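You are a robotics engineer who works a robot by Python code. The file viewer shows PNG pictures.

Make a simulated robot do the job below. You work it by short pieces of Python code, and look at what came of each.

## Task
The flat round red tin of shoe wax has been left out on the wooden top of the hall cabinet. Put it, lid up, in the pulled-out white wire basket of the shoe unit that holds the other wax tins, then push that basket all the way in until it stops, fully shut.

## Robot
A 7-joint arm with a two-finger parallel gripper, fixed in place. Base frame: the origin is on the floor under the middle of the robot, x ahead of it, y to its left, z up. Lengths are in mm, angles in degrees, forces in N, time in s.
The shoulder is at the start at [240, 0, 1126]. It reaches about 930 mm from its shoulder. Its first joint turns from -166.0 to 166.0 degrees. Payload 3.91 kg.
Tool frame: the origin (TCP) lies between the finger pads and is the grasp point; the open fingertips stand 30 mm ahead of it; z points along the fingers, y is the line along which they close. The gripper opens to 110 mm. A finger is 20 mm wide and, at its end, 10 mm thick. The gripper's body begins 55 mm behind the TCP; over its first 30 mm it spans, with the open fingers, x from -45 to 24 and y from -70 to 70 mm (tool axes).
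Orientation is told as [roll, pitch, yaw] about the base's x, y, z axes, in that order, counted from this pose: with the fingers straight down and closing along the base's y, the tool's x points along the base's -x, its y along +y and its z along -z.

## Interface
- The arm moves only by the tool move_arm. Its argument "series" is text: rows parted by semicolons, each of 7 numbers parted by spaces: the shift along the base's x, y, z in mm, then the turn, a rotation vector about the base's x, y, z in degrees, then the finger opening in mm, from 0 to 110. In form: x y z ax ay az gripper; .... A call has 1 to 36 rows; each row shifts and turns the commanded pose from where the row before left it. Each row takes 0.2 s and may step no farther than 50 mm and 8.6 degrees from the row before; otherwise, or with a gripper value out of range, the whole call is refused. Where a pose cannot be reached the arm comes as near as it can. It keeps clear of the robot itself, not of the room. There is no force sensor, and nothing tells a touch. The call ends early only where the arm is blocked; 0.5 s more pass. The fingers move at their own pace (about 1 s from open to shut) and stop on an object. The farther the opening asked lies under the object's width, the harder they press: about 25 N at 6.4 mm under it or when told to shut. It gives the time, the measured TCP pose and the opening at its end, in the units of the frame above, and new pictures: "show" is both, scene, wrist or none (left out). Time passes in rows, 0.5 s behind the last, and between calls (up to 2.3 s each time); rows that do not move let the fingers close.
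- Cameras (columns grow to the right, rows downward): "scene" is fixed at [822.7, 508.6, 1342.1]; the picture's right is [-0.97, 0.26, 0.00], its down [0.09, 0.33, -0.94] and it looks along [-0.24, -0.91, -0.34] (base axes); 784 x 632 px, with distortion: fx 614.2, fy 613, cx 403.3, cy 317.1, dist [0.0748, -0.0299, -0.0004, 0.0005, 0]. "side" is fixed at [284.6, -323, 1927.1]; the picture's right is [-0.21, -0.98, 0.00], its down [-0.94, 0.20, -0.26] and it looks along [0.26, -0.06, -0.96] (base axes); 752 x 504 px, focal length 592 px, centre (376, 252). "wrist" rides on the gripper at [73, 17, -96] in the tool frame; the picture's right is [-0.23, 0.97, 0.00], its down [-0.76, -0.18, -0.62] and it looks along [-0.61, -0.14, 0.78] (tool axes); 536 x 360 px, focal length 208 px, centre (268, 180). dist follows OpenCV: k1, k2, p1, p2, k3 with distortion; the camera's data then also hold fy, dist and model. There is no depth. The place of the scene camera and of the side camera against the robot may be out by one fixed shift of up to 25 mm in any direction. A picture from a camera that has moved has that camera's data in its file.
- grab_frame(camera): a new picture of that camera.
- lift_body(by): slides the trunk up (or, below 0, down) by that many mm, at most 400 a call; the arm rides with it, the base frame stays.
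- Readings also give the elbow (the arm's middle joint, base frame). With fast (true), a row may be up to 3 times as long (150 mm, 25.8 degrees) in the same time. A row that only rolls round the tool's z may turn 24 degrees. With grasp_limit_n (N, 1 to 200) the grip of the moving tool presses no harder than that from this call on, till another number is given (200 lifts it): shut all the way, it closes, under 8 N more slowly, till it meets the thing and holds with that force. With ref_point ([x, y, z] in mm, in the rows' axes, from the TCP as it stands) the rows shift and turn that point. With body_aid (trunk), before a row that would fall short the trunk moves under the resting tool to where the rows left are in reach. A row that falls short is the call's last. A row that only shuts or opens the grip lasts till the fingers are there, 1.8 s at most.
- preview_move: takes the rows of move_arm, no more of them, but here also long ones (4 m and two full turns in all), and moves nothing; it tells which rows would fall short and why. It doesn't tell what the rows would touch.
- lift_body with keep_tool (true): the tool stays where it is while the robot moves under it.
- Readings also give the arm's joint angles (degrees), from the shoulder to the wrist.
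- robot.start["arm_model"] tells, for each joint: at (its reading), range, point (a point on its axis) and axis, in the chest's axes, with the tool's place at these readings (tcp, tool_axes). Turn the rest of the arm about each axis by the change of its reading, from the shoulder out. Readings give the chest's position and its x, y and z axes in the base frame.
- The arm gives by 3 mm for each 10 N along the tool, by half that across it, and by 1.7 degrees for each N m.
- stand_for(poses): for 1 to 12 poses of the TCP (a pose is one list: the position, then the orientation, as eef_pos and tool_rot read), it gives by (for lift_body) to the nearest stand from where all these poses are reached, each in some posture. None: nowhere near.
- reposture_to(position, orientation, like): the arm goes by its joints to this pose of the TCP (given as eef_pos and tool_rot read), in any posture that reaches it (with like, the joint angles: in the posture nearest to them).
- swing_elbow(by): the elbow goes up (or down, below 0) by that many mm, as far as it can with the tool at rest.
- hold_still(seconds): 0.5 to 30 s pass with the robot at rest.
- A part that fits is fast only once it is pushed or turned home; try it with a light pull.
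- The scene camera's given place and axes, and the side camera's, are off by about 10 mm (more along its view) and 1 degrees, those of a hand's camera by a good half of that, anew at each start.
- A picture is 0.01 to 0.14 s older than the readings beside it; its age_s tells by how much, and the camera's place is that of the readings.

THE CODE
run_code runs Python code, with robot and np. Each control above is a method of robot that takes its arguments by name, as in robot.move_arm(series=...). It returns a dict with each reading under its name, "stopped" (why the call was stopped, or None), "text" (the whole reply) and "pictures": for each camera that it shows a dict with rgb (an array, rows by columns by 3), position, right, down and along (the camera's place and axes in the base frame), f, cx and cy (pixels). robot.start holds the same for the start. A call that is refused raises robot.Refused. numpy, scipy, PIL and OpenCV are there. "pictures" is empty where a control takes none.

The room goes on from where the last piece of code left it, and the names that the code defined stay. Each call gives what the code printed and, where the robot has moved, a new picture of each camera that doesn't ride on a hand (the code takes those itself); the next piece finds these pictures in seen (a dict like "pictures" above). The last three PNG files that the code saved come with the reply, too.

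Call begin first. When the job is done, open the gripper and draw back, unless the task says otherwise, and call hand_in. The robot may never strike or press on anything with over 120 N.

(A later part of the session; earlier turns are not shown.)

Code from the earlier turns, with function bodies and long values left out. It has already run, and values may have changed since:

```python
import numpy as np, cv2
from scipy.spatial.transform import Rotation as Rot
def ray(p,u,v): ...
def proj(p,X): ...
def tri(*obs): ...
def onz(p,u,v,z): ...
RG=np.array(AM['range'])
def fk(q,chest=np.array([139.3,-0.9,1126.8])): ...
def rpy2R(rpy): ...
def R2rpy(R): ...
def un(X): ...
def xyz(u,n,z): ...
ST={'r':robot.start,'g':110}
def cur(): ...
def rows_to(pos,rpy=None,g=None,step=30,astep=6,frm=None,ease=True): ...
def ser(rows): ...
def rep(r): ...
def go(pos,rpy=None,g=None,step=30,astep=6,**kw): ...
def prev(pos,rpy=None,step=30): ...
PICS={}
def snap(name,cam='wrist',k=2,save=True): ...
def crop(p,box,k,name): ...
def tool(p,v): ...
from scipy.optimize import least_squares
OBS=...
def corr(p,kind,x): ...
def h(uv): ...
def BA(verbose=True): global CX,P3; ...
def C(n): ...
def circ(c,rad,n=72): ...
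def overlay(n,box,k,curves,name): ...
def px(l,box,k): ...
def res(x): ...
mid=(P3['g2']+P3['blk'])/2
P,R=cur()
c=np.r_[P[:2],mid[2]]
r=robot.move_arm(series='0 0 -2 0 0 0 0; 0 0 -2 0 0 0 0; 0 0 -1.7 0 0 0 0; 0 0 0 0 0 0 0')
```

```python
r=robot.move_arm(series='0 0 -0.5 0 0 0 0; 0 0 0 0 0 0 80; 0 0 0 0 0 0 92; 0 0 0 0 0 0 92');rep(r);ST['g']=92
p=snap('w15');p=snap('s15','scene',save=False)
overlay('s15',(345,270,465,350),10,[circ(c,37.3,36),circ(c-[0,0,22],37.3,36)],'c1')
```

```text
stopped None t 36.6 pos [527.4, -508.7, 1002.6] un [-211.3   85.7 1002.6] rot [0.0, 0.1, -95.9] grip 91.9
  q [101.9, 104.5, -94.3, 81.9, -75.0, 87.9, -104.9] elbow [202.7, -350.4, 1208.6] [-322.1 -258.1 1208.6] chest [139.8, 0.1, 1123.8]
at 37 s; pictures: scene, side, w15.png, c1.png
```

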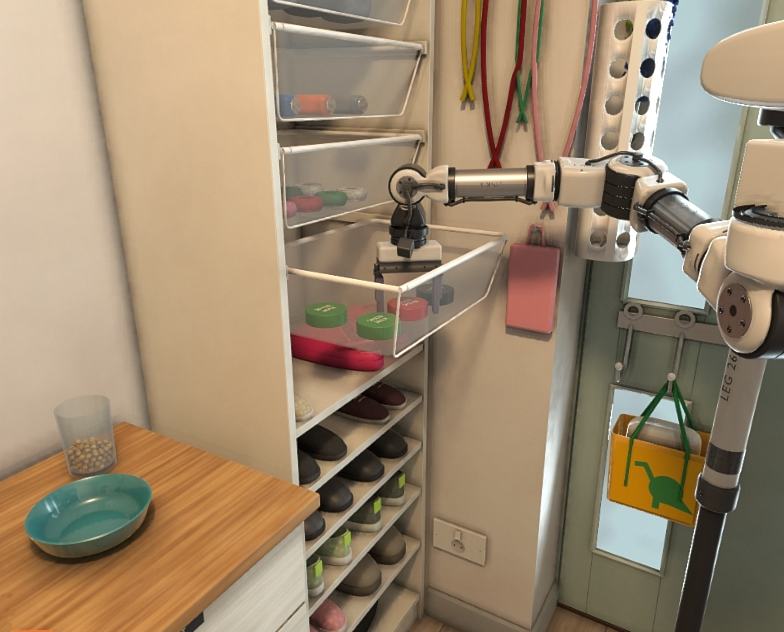

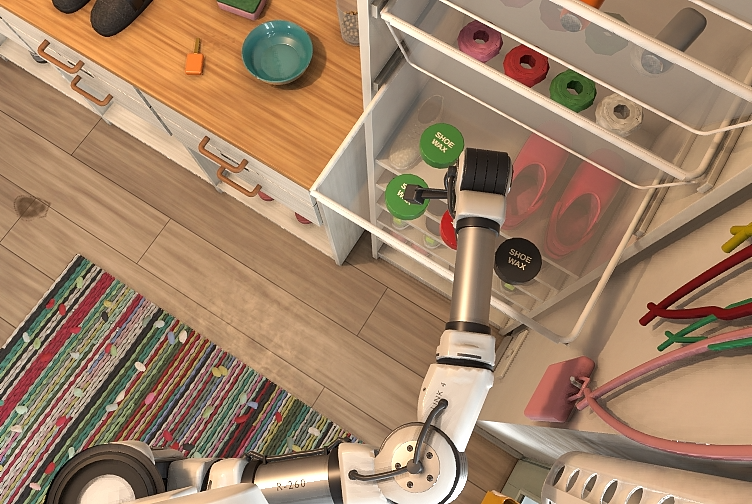

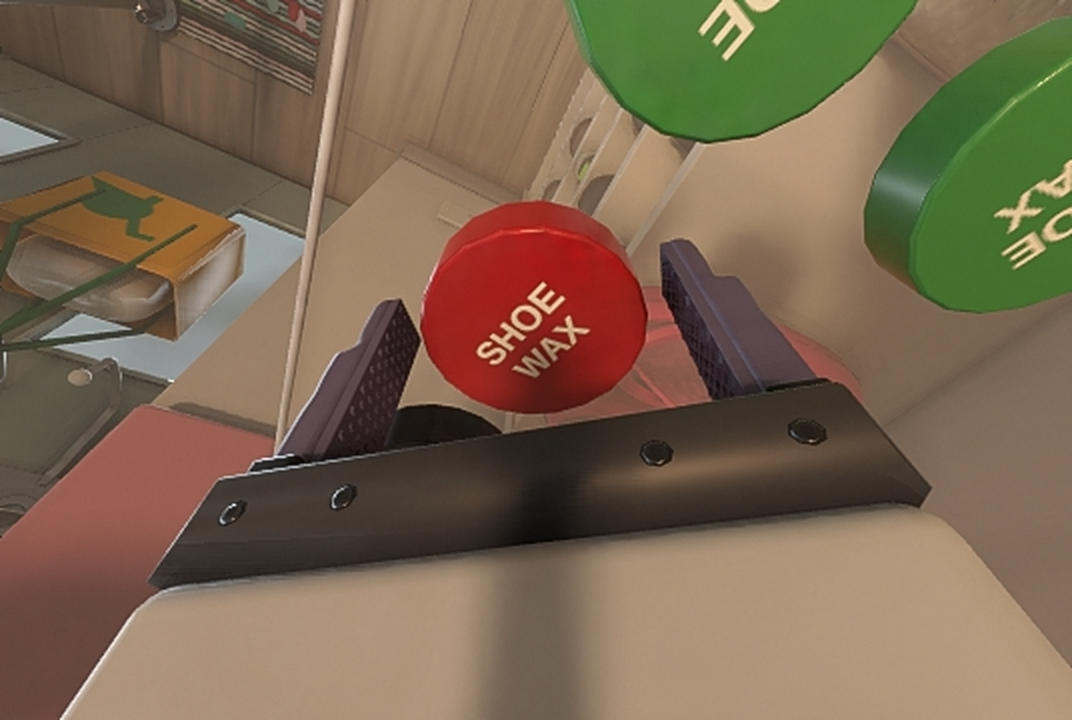

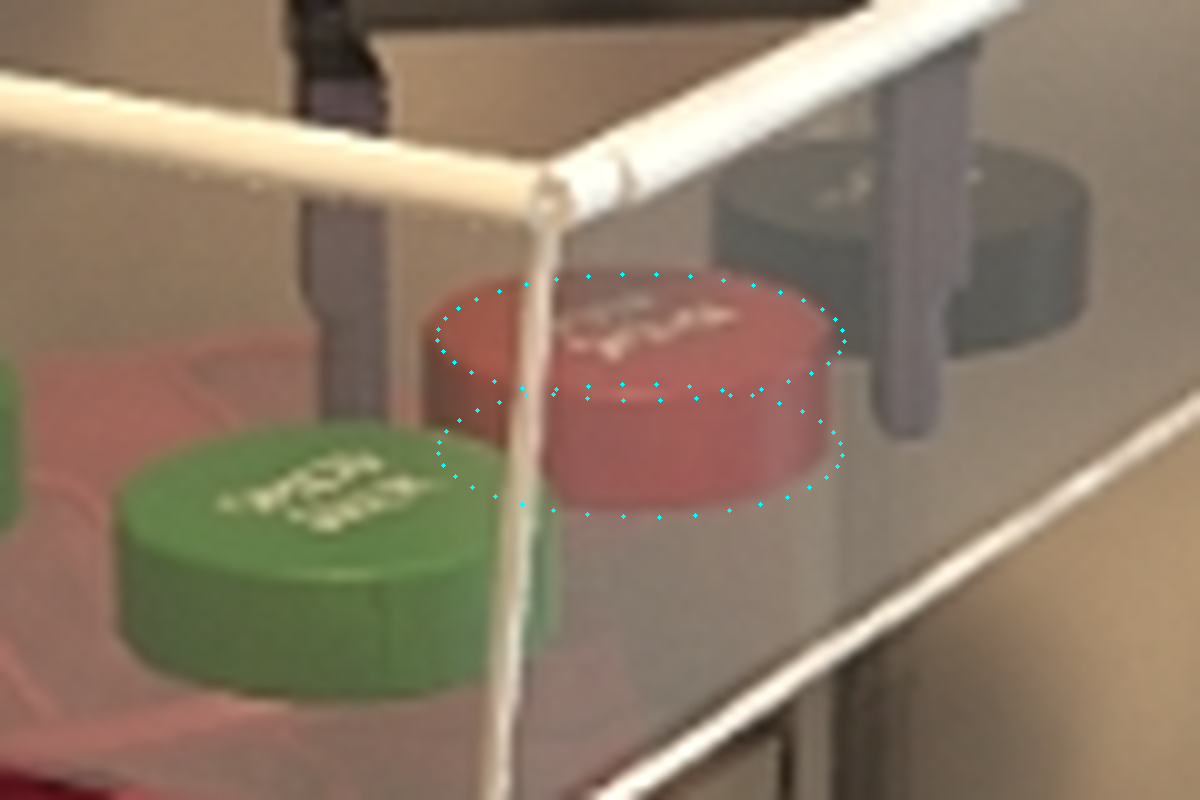

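```python
go(xyz(-212,85,1050),[0,0,-96],step=12)
go(xyz(-210,72,1170),[0,0,-96],step=20)
p=snap('w16');p=snap('s16','scene',save=False);p=snap('d16','side',save=False)
def ik(pos,rpy,qi,chest=np.array([139.8,0,1125]),w=0.02):
    Rt=rpy2R(rpy)
    def f(q):
        P,R,_=fk(q,chest);return np.r_[P-pos,5*Rot.from_matrix(R@Rt.T).as_rotvec(degrees=True),w*(q-qi)]
    s=least_squares(f,np.clip(qi,RG[:,0]+1,RG[:,1]-1),bounds=(RG[:,0],RG[:,1]))
    return s.x,np.linalg.norm(s.fun[:6]),un(fk(s.x,chest)[2][3])
q=np.array(ST['r']['joint angles'])
for pos,rpy in [((-190,-20,1170),[0,-10,-80]),((-180,-90,1160),[0,-30,-60]),((-180,-80,1110),[0,-40,-44]),((-180,-40,1097),[0,-40,-44]),((-180,50,1097),[0,-40,-44]),((-180,160,1097),[0,-40,-44])]:
    q,e,el=ik(xyz(*pos),rpy,q);print(pos,q,round(e,1),el)
```

```text
stopped None t 38.0 pos [524.6, -508.3, 1048.9] un [-212.9   83.4 1048.9] rot [0.0, 0.0, -95.9] grip 91.9
  q [101.7, 107.7, -91.4, 79.7, -72.2, 91.8, -106.1] elbow [206.6, -342.0, 1233.5] [-313.4 -261.1 1233.5] chest [139.8, 0.1, 1123.8]
stopped None t 40.1 pos [519.5, -499.5, 1172.2] un [-210.1   73.6 1172.2] rot [0.1, 0.0, -95.9] grip 91.9
  q [99.6, 111.9, -79.4, 71.5, -71.8, 106.2, -107.5] elbow [220.2, -333.3, 1264.9] [-297.7 -257.3 1264.9] chest [139.8, -0.8, 1124.9]
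(-190, -20, 1170) [ 116.2  110.4  -68.5  102.1  -74.5  102.2 -109. ] 0.0 [-351.  -341.6 1262.6]
(-180, -90, 1160) [ 131.3  101.1  -56.5  129.3  -86.3   93.7 -118.9] 0.0 [-391.6 -428.9 1213.6]
(-180, -80, 1110) [ 136.9   89.1  -61.9  137.3  -97.9   81.2 -135. ] 0.0 [-405.2 -462.3 1135.9]
(-180, -40, 1097) [ 132.    89.2  -66.2  132.3 -102.5   79.4 -135.2] 0.0 [-402.8 -430.1 1134.4]
(-180, 50, 1097) [ 120.4   91.1  -70.4  117.3 -106.3   76.7 -138.2] 0.0 [-385.8 -357.8 1143.8]
(-180, 160, 1097) [ 106.    92.6  -73.5   95.5 -108.1   72.8 -145.3] 0.0 [-345.5 -276.3 1151.3]
at 40 s; pictures: scene, side, w16.png
```

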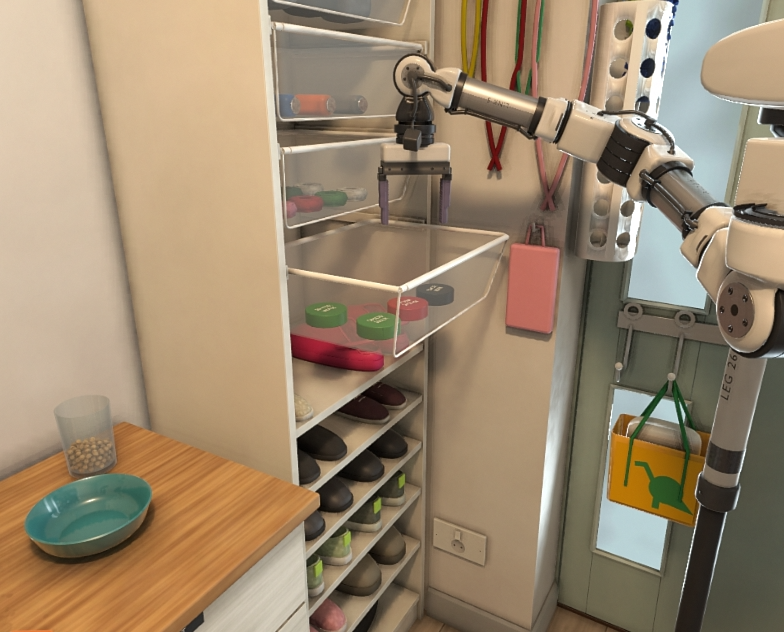

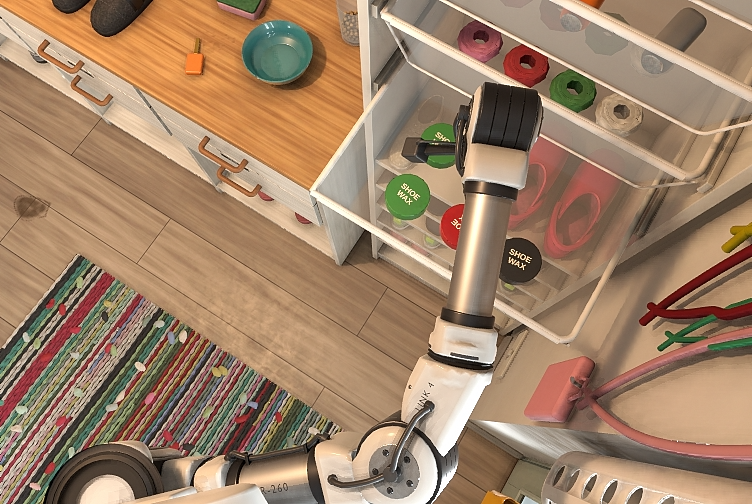

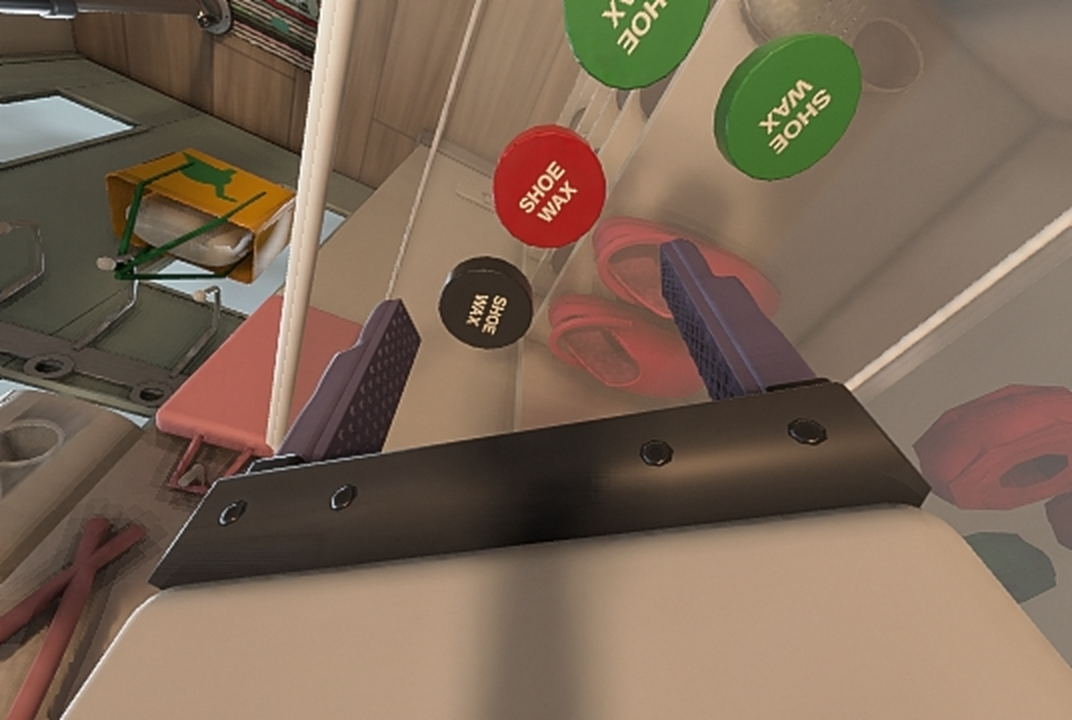

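```python
for name,obs in {'hook1':[('s0',(1238,735)),('w16',(200,296)),('w11',(183,293)),('w12',(102,360)),('w10',(135,320))],
 'hook2':[('s0',(1343,755)),('w16',(105,263)),('w11',(84,257)),('w10',(42,275))],
 'ring':[('s0',(1266,622)),('w16',(148,394)),('w11',(125,395)),('w10',(63,400))],
 'hole':[('s0',(1196,478)),('w16',(28,440)),('d0',(1120,955))],
 'hole_':[('s0',(1196,478)),('w16',(28,440))],
 'blk':[('s0',(870,578)),('w16',(487,313)),('d0',(1037,519))],
 'red':[('w16',(547,192)),('w15',(534,331))]}.items():
    X,e=tri(*[(C(n),*h(uv)) for n,uv in obs]);print(name,X,un(X),e)
```

```text
hook1 [  40.4 -547.5  795.8] [-576.7 -238.5  795.8] [3.2, 1.9, 1.4, 1.0, 1.9]
hook2 [ -32.8 -474.3  796.5] [-574.7 -342.   796.5] [2.5, 0.3, 0.5, 2.2]
ring [ -19.8 -607.6  899. ] [-661.8 -240.3  899. ] [2.4, 3.3, 2.1, 4.9]
hole [ 139.  -527.1 1085.2] [-493.7 -181.6 1085.2] [2.6, 2.3, 2.2]
hole_ [ 143.4 -524.9 1086.5] [-489.1 -179.9 1086.5] [1.4, 1.4]
blk [ 452.9 -584.2  992.6] [-317.3   84.3  992.6] [0.3, 0.8, 0.9]
red [ 527.9 -513.6  984.6] [-214.4   89.5  984.6] [0.9, 0.9]
at 40 s; pictures: none, as the robot has not moved
```

```python
go(xyz(-180,-20,1175),[0,-8,-80],g=92,step=20)
r=robot.move_arm(series='0 0 0 0 0 0 0');rep(r);ST['g']=0
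prev(xyz(-170,-85,1160),[0,-30,-55])
go(xyz(-170,-85,1160),[0,-30,-55],step=20,astep=5)
p=snap('w17');p=snap('s17','scene');p=snap('d17','side',save=False)
```

```text
stopped None t 41.7 pos [474.3, -414.6, 1172.2] un [-180.2  -17.8 1172.2] rot [0.0, -8.3, -80.5] grip 91.9
  q [114.6, 110.8, -68.6, 100.8, -72.8, 103.2, -107.9] elbow [134.3, -317.2, 1265.6] [-345.6 -330.4 1265.6] chest [139.6, -0.8, 1124.8]
stopped None t 43.3 pos [474.4, -414.6, 1172.1] un [-180.1  -17.7 1172.1] rot [0.0, -8.2, -80.5] grip 0.0
  q [114.6, 110.8, -68.6, 100.7, -72.7, 103.3, -107.9] elbow [134.3, -317.2, 1265.6] [-345.6 -330.4 1265.6] chest [139.7, -0.8, 1124.8]
would fall short: row 7 (row 7: the arm would meet the robot's body; short by 3.0 mm and 2.0 degrees; another posture of the arm reaches the last pose; with body_aid the robot looks for a place from which the rows are in reach)
stopped None t 45.9 pos [434.0, -362.1, 1163.0] un [-170.3  -83.2 1163. ] rot [0.4, -28.7, -56.4] grip 0.0
  q [116.1, 86.1, -45.7, 126.4, -93.8, 114.7, -122.0] elbow [104.6, -335.3, 1111.9] [-379.2 -339.3 1111.9] chest [139.6, -0.0, 1114.3]
at 46 s; pictures: scene, side, w17.png, s17.png
```

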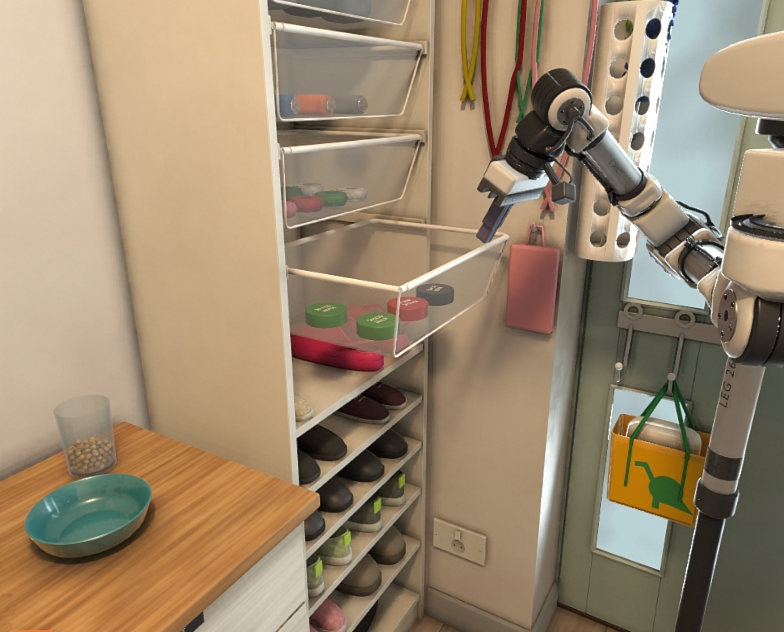

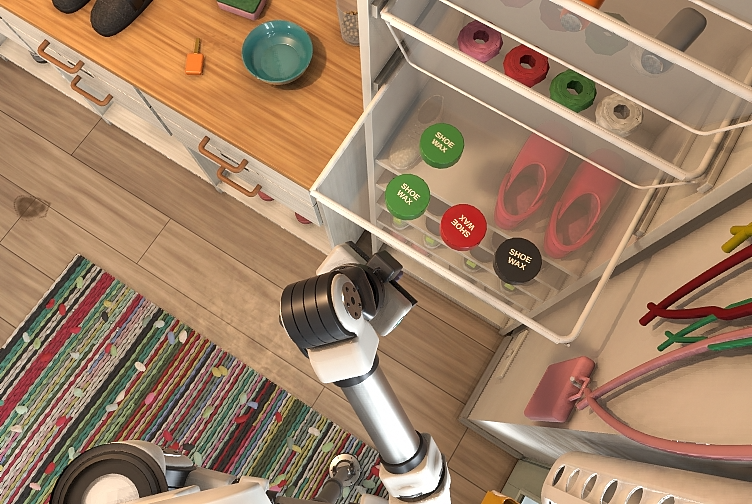

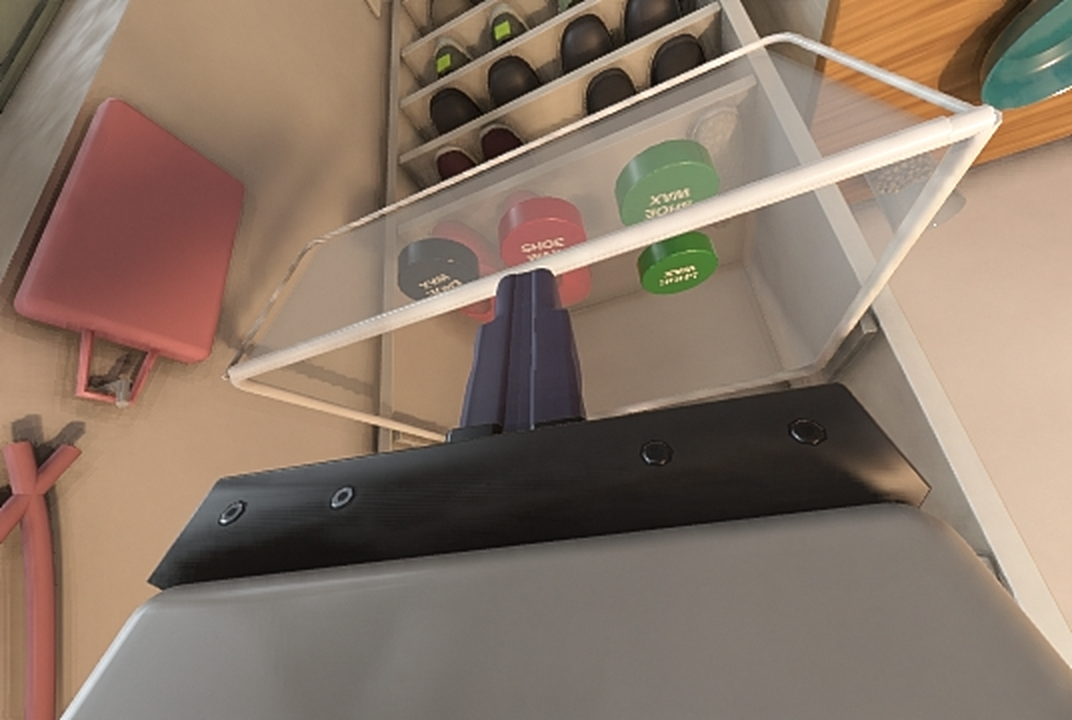

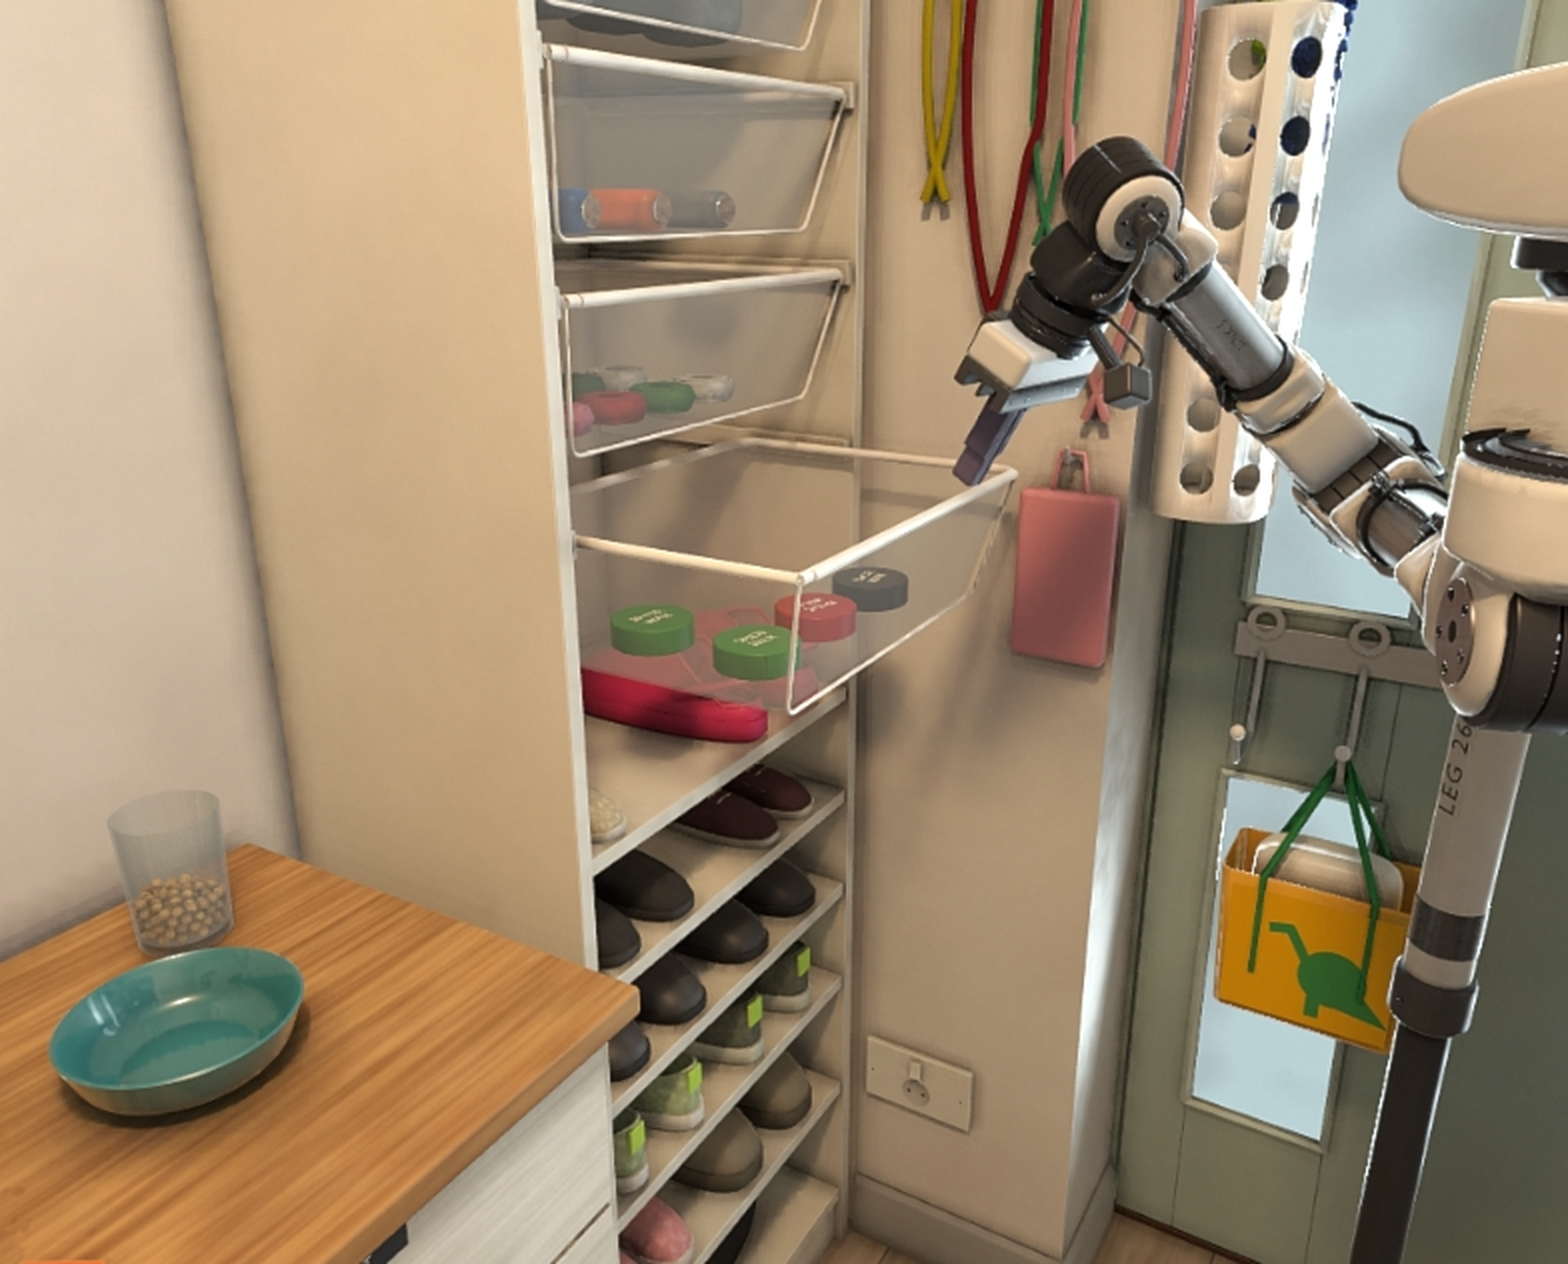

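```python
OBS['rimL']['w17']=(993,117);OBS['rimR']['w17']=(236,374);OBS['botL']['w17']=(788,37)
OBS['botR']={'s0':(971,594),'w17':(315,242)}
OBS['blk']['w16']=(487,313);OBS['g1']['w16']=(795,120);OBS['g1']['w17']=(679,273)
BA()
def prevpath(wps,step=25):
    frm=cur();rows=[]
    for pos,rpy in wps:
        rows+=rows_to(pos,rpy,None,step,6,frm,ease=False);frm=(np.array(pos),rpy2R(rpy))
    print(len(rows),robot.preview_move(series=ser(rows))['text'])
for u,th,yw in [(-170,-28,-50),(-150,-30,-44),(-150,-35,-44),(-130,-35,-44),(-150,-35,-55)]:
    print(u,th,yw,end=': ')
    prevpath([(xyz(u,-62,1125),[0,th,yw]),(xyz(u,-58,1098),[0,th,yw]),(xyz(u,170,1098),[0,th,yw])])
```

```text
[[ 14.3   1.  -10.9   0.3  -0.1  -0.2]
 [ -5.   13.5   5.5  -0.4  -0.3   0.6]
 [  2.1  -1.4  -6.9  -0.9   0.2  -0.2]]
red [ 881.3 -183.   804.6] [268.9 115.2 804.6]
cab [ 731.6 -275.   775.1] [ 98.8  71.  775.1]
g2 [ 602.1 -436.5  992.9] [-107.4   89.5  992.9]
g1 [ 678.7 -514.9  992. ] [-110.9  199.1  992. ]
blk [ 453.  -584.5  992.2] [-317.5   84.6  992.2]
rimL [ 600.4 -285.1 1091.4] [   0.5  -16.7 1091.4]
rimR [ 305.8 -589.6 1087.3] [-423.2  -18.  1087.3]
botL [ 601.1 -326.2  971.5] [-28.6  12.4 971.5]
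sock [ 345.3 -689.1  278.7] [-467.5   79.4  278.7]
key [1064.9  -82.6  787.8] [468.4 177.9 787.8]
up1L [ 741.9 -426.7 1273.7] [  -3.5  183.5 1273.7]
up1R [ 443.8 -726.1 1271.9] [-425.9  176.1 1271.9]
up1botL [ 737.5 -469.8 1150.4] [ -37.6  210.3 1150.4]
up1botR [ 482.6 -732.4 1148.9] [-403.6  208.4 1148.9]
botR [ 347.5 -579.5  969. ] [-387.     5.1  969. ]
[('red', 's0', array([1.1, 1.1])), ('red', 'w5', array([-0.7,  1.9])), ('cab', 's0', array([0.4, 2.9])), ('cab', 'w0', array([-1. ,  1.2])), ('cab', 'w1', array([-0.4,  2.1])), ('cab', 'w10', array([ 1.3, -1.2])), ('g2', 'd0', array([ 0.2, -1.7])), ('g1', 'w16', array([-0.5, -3.4])), ('rimL', 'd0', array([-1.6, -0.1])), ('sock', 'w0', array([ 0.4, -2.3])), ('key', 'w0', array([ 0.1, -1.6])), ([0, 60, 30], 's1', array([-1.7,  0.6])), ([10, -55, 30], 'w4', array([ 0.7, -1.6])), ([0, 60, 30], 's5', array([-0.4, -2. ])), ([0, 42.5, 30], 's10', array([ 1.2, -1.6])), ([0, -42.5, 30], 's10', array([-1.9, -0.7]))]
-170 -28 -50: 14 every row is in reach
-150 -30 -44: 15 every row is in reach
-150 -35 -44: 15 every row is in reach
-130 -35 -44: 15 every row is in reach
-150 -35 -55: 14 every row is in reach
at 46 s; pictures: scene, side
```

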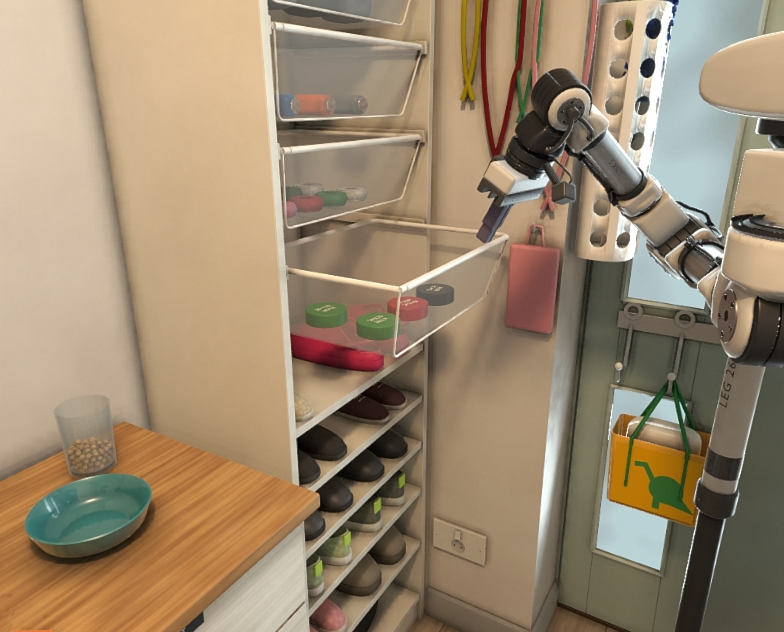

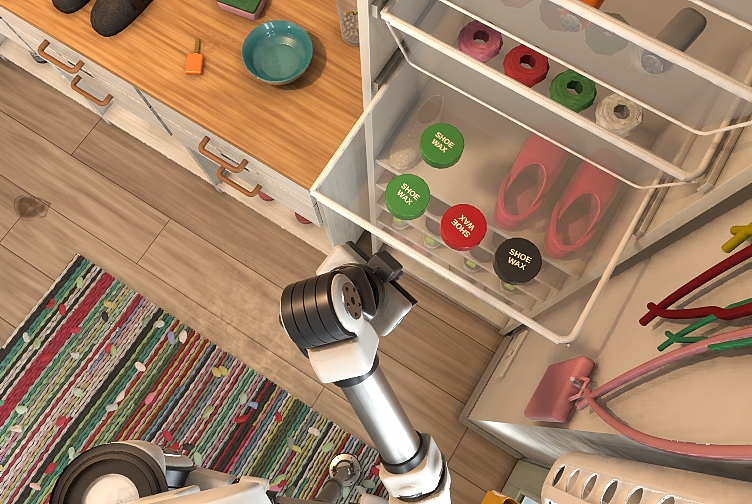

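```python
RP=[0,-33,-45]
prevpath([(xyz(-165,-66,1130),RP),(xyz(-165,-59,1097),RP),(xyz(-165,170,1097),RP)])
go(xyz(-165,-66,1132),RP,step=12,astep=4)
go(xyz(-165,-59,1097),RP,step=10)
p=snap('w18');p=snap('s18','scene',save=False);p=snap('d18','side',save=False)
crop(PICS['s18'],(380,150,620,370),5,'c1')
```

```text
14 every row is in reach
stopped None t 47.2 pos [451.4, -369.8, 1131.2] un [-163.8  -65.3 1131.2] rot [0.0, -33.1, -44.8] grip 0.0
  q [116.3, 77.0, -47.7, 129.9, -101.3, 109.8, -135.2] elbow [102.4, -331.2, 1062.1] [-377.8 -343.7 1062.1] chest [139.7, -0.9, 1120.2]
stopped None t 48.6 pos [454.1, -375.7, 1097.4] un [-166.2  -59.3 1097.4] rot [-0.1, -33.2, -44.9] grip 0.0
  q [116.8, 71.1, -51.0, 132.1, -107.3, 109.6, -137.4] elbow [106.8, -321.2, 1024.6] [-367.6 -347.5 1024.6] chest [140.2, 1.1, 1122.1]
at 49 s; pictures: scene, side, w18.png, c1.png
```

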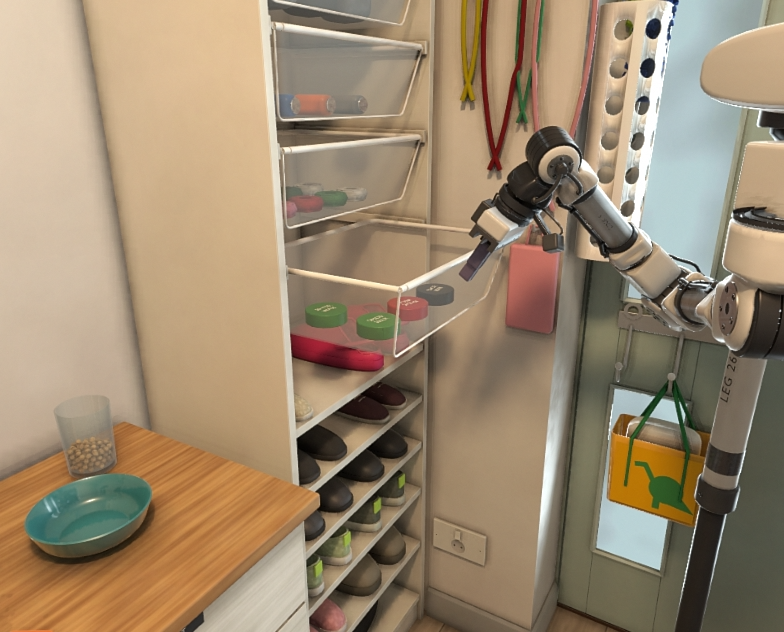

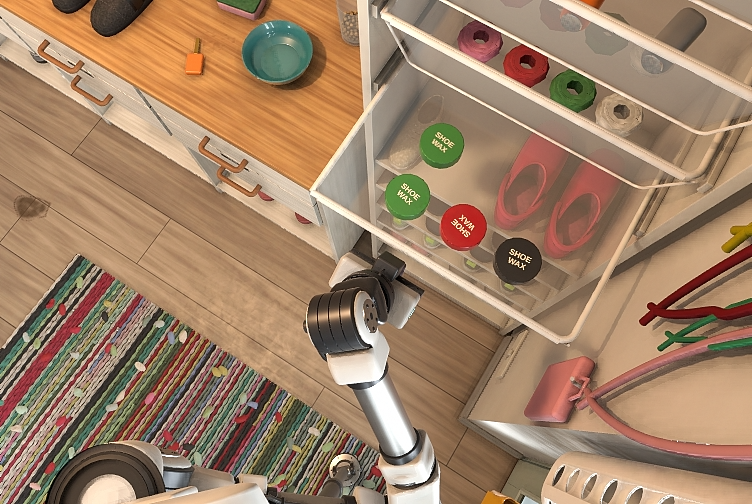

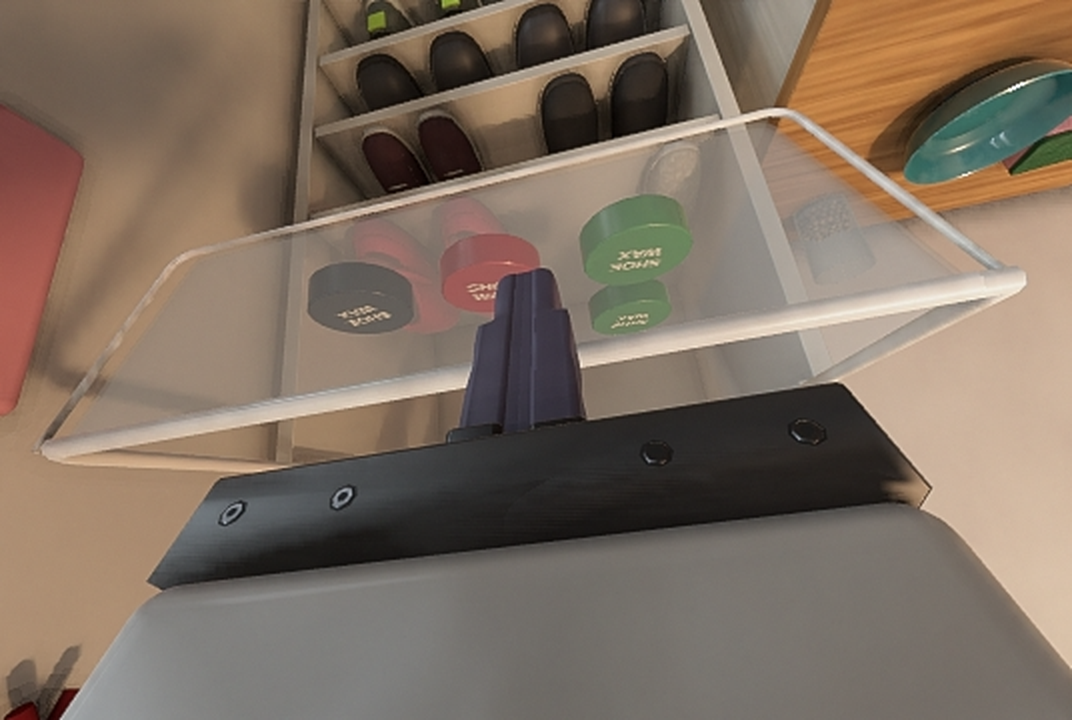

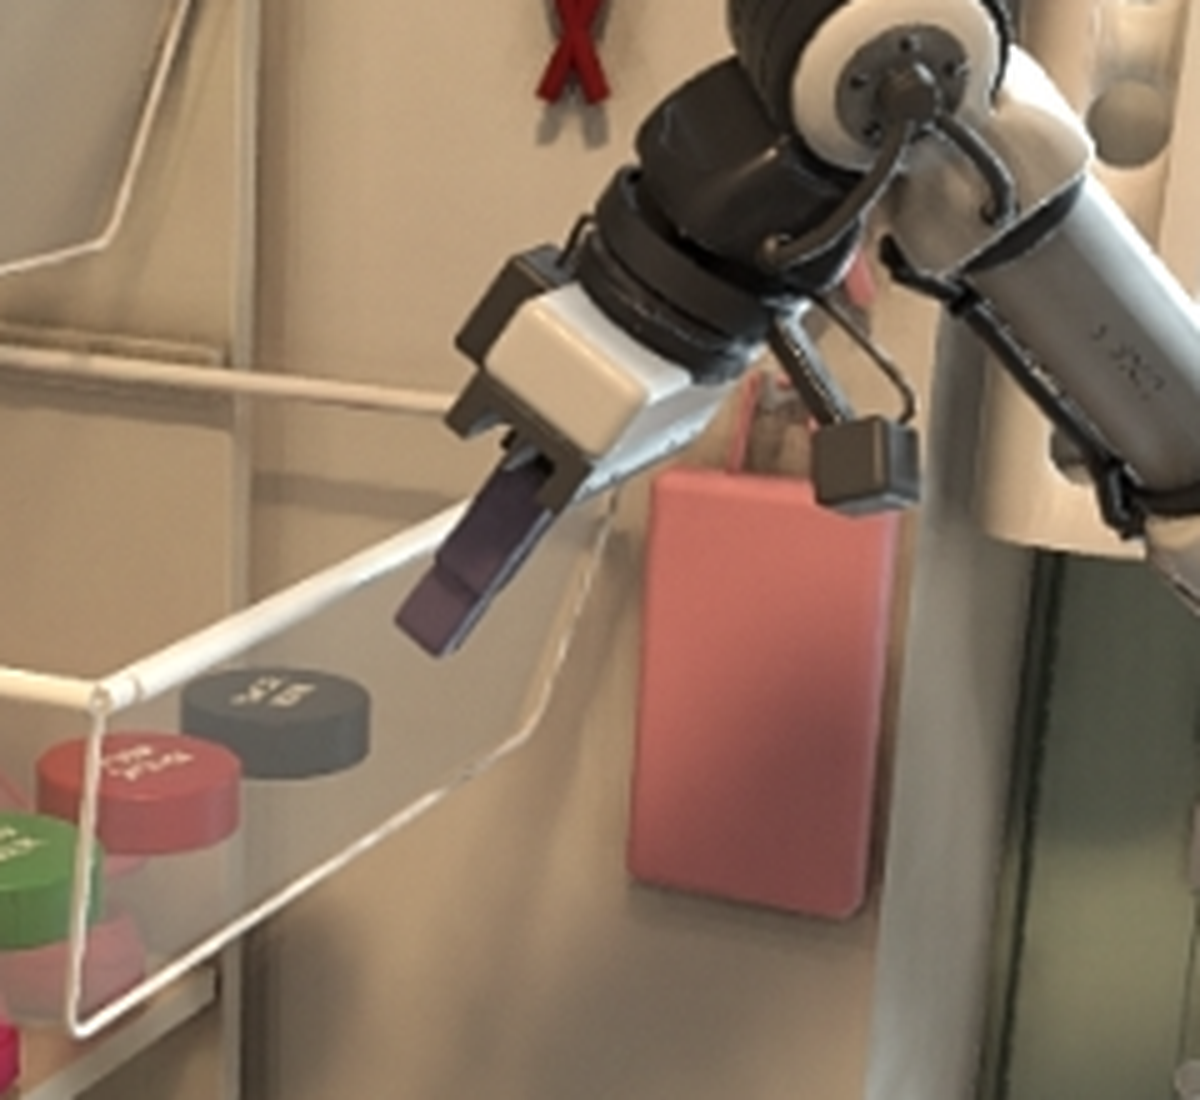

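```python
go(xyz(-166,30,1097),RP,step=6)
p=snap('w19');p=snap('s19','scene',save=False);p=snap('d19','side',save=False)
crop(PICS['s19'],(270,120,560,380),4,'c1')
```

```text
stopped None t 52.2 pos [517.5, -436.8, 1097.9] un [-166.3   28.7 1097.9] rot [-0.1, -32.7, -44.8] grip 0.0
  q [113.5, 82.9, -61.2, 116.9, -107.1, 95.2, -139.0] elbow [124.4, -340.9, 1088.9] [-369.6 -321.1 1088.9] chest [140.0, -0.0, 1120.3]
at 52 s; pictures: scene, side, w19.png, c1.png
```

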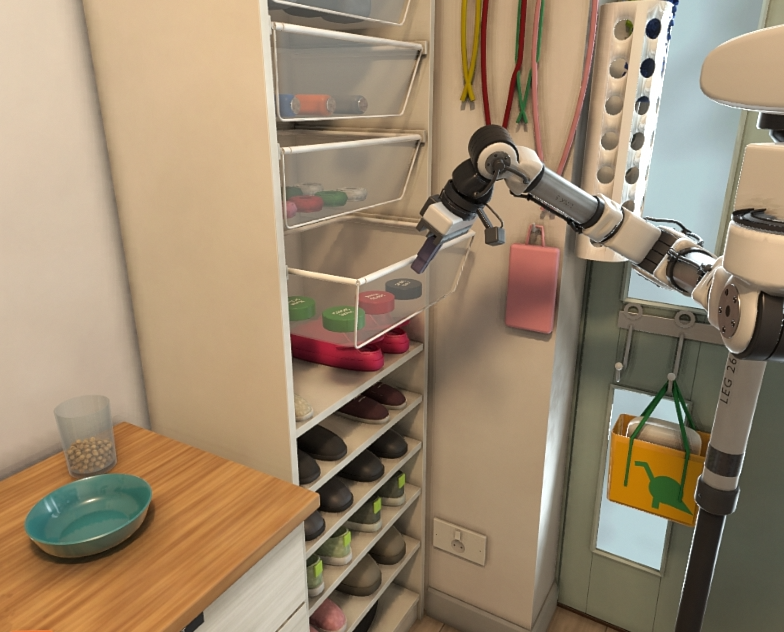

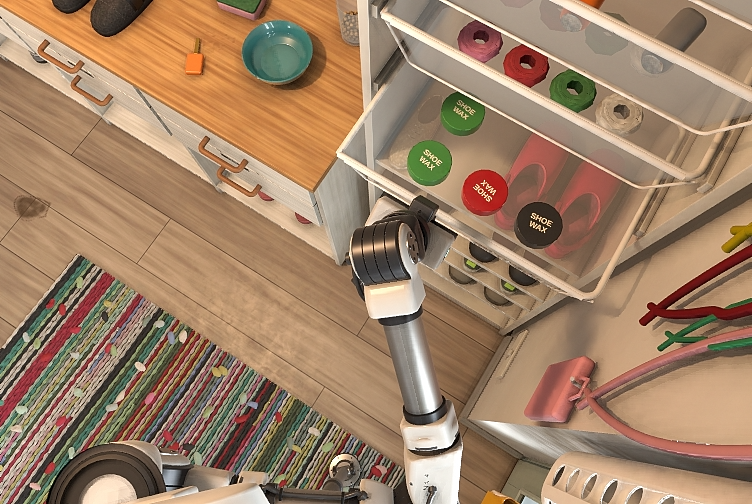

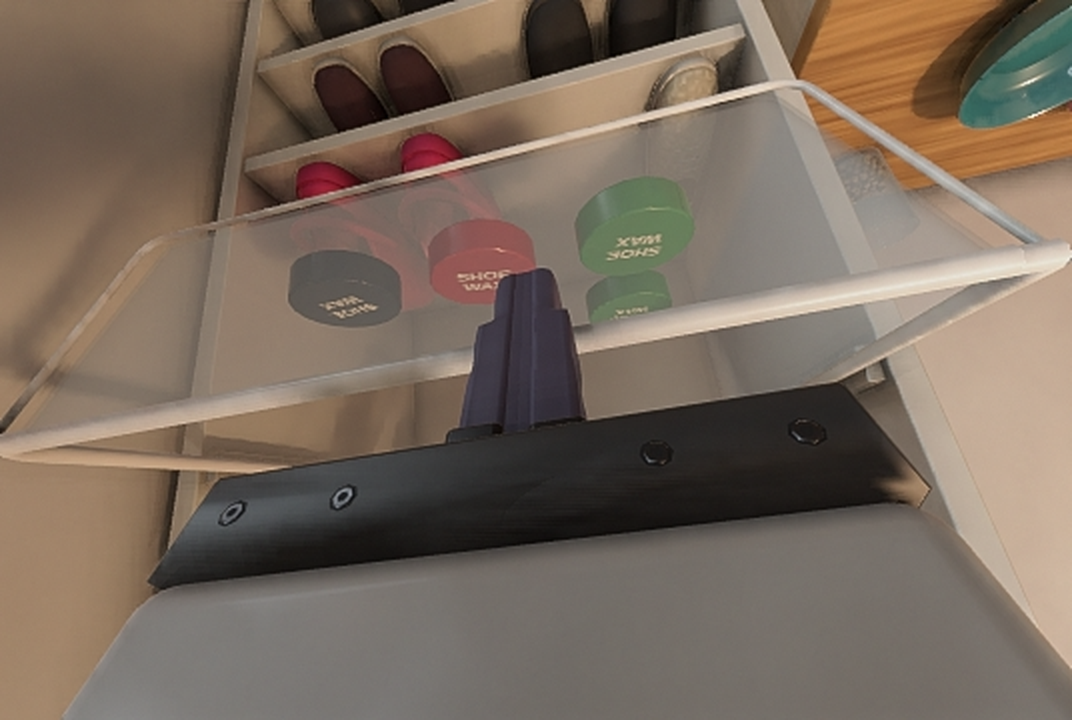

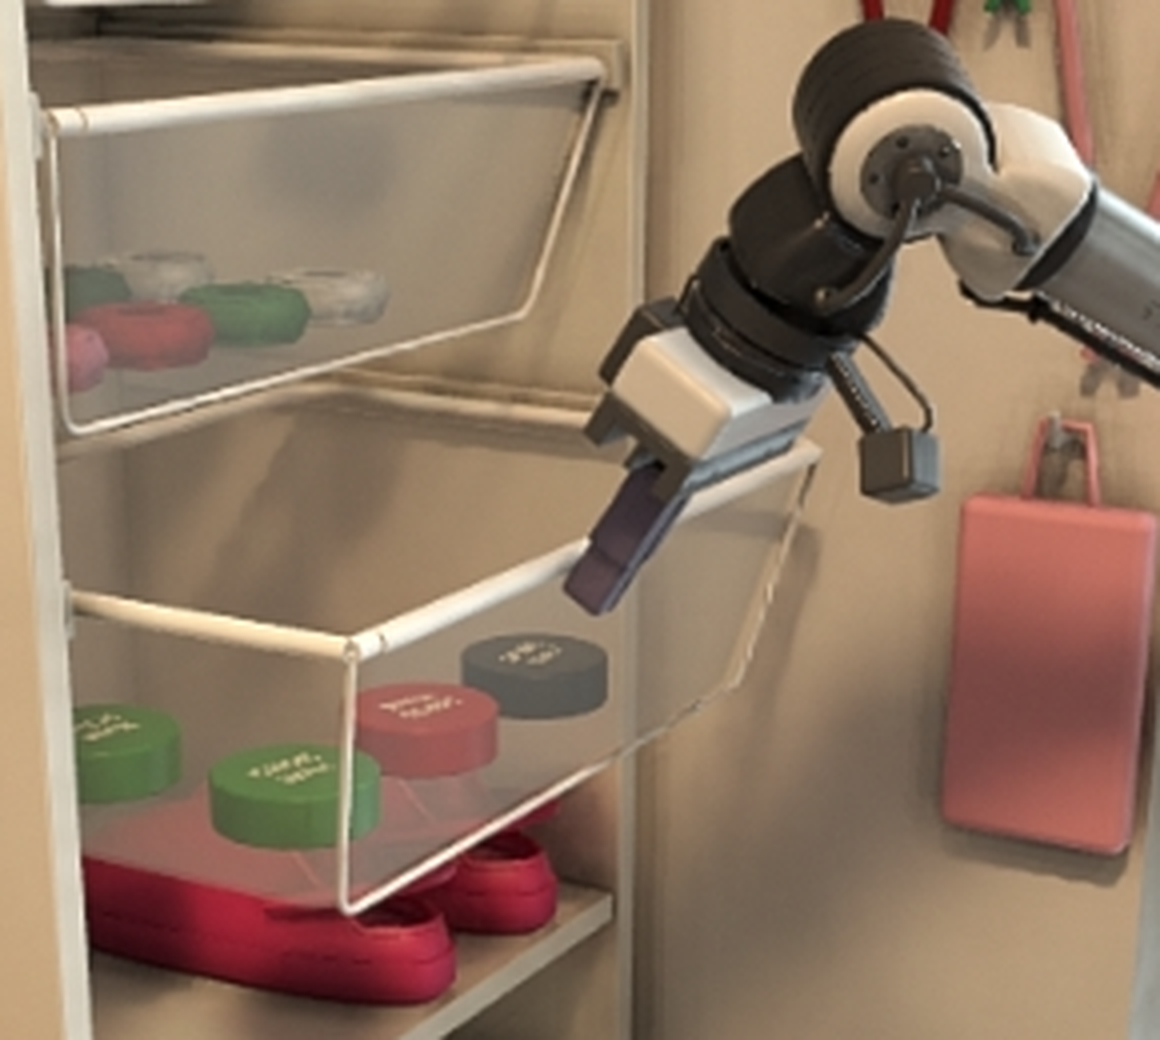

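```python
X,e=tri((C('s19'),*h((715.5,565.5))),(C('d19'),339,153));print(un(X),e)
go(xyz(-167,130,1097),RP,step=6)
p=snap('w20');p=snap('s20','scene',save=False);p=snap('d20','side',save=False)
crop(PICS['s20'],(260,110,520,370),4,'c1');crop(PICS['d20'],(340,0,720,300),3,'c2')
```

```text
[  -0.7   57.9 1090.1] [0.3, 0.3]
stopped None t 56.1 pos [592.4, -508.4, 1095.2] un [-166.   132.4 1095.2] rot [0.2, -33.1, -45.6] grip 0.0
  q [102.4, 86.3, -64.6, 97.2, -110.8, 88.8, -145.1] elbow [194.4, -360.2, 1111.1] [-335.  -257.3 1111.1] chest [140.1, 0.1, 1120.3]
at 56 s; pictures: scene, side, w20.png, c1.png, c2.png
```

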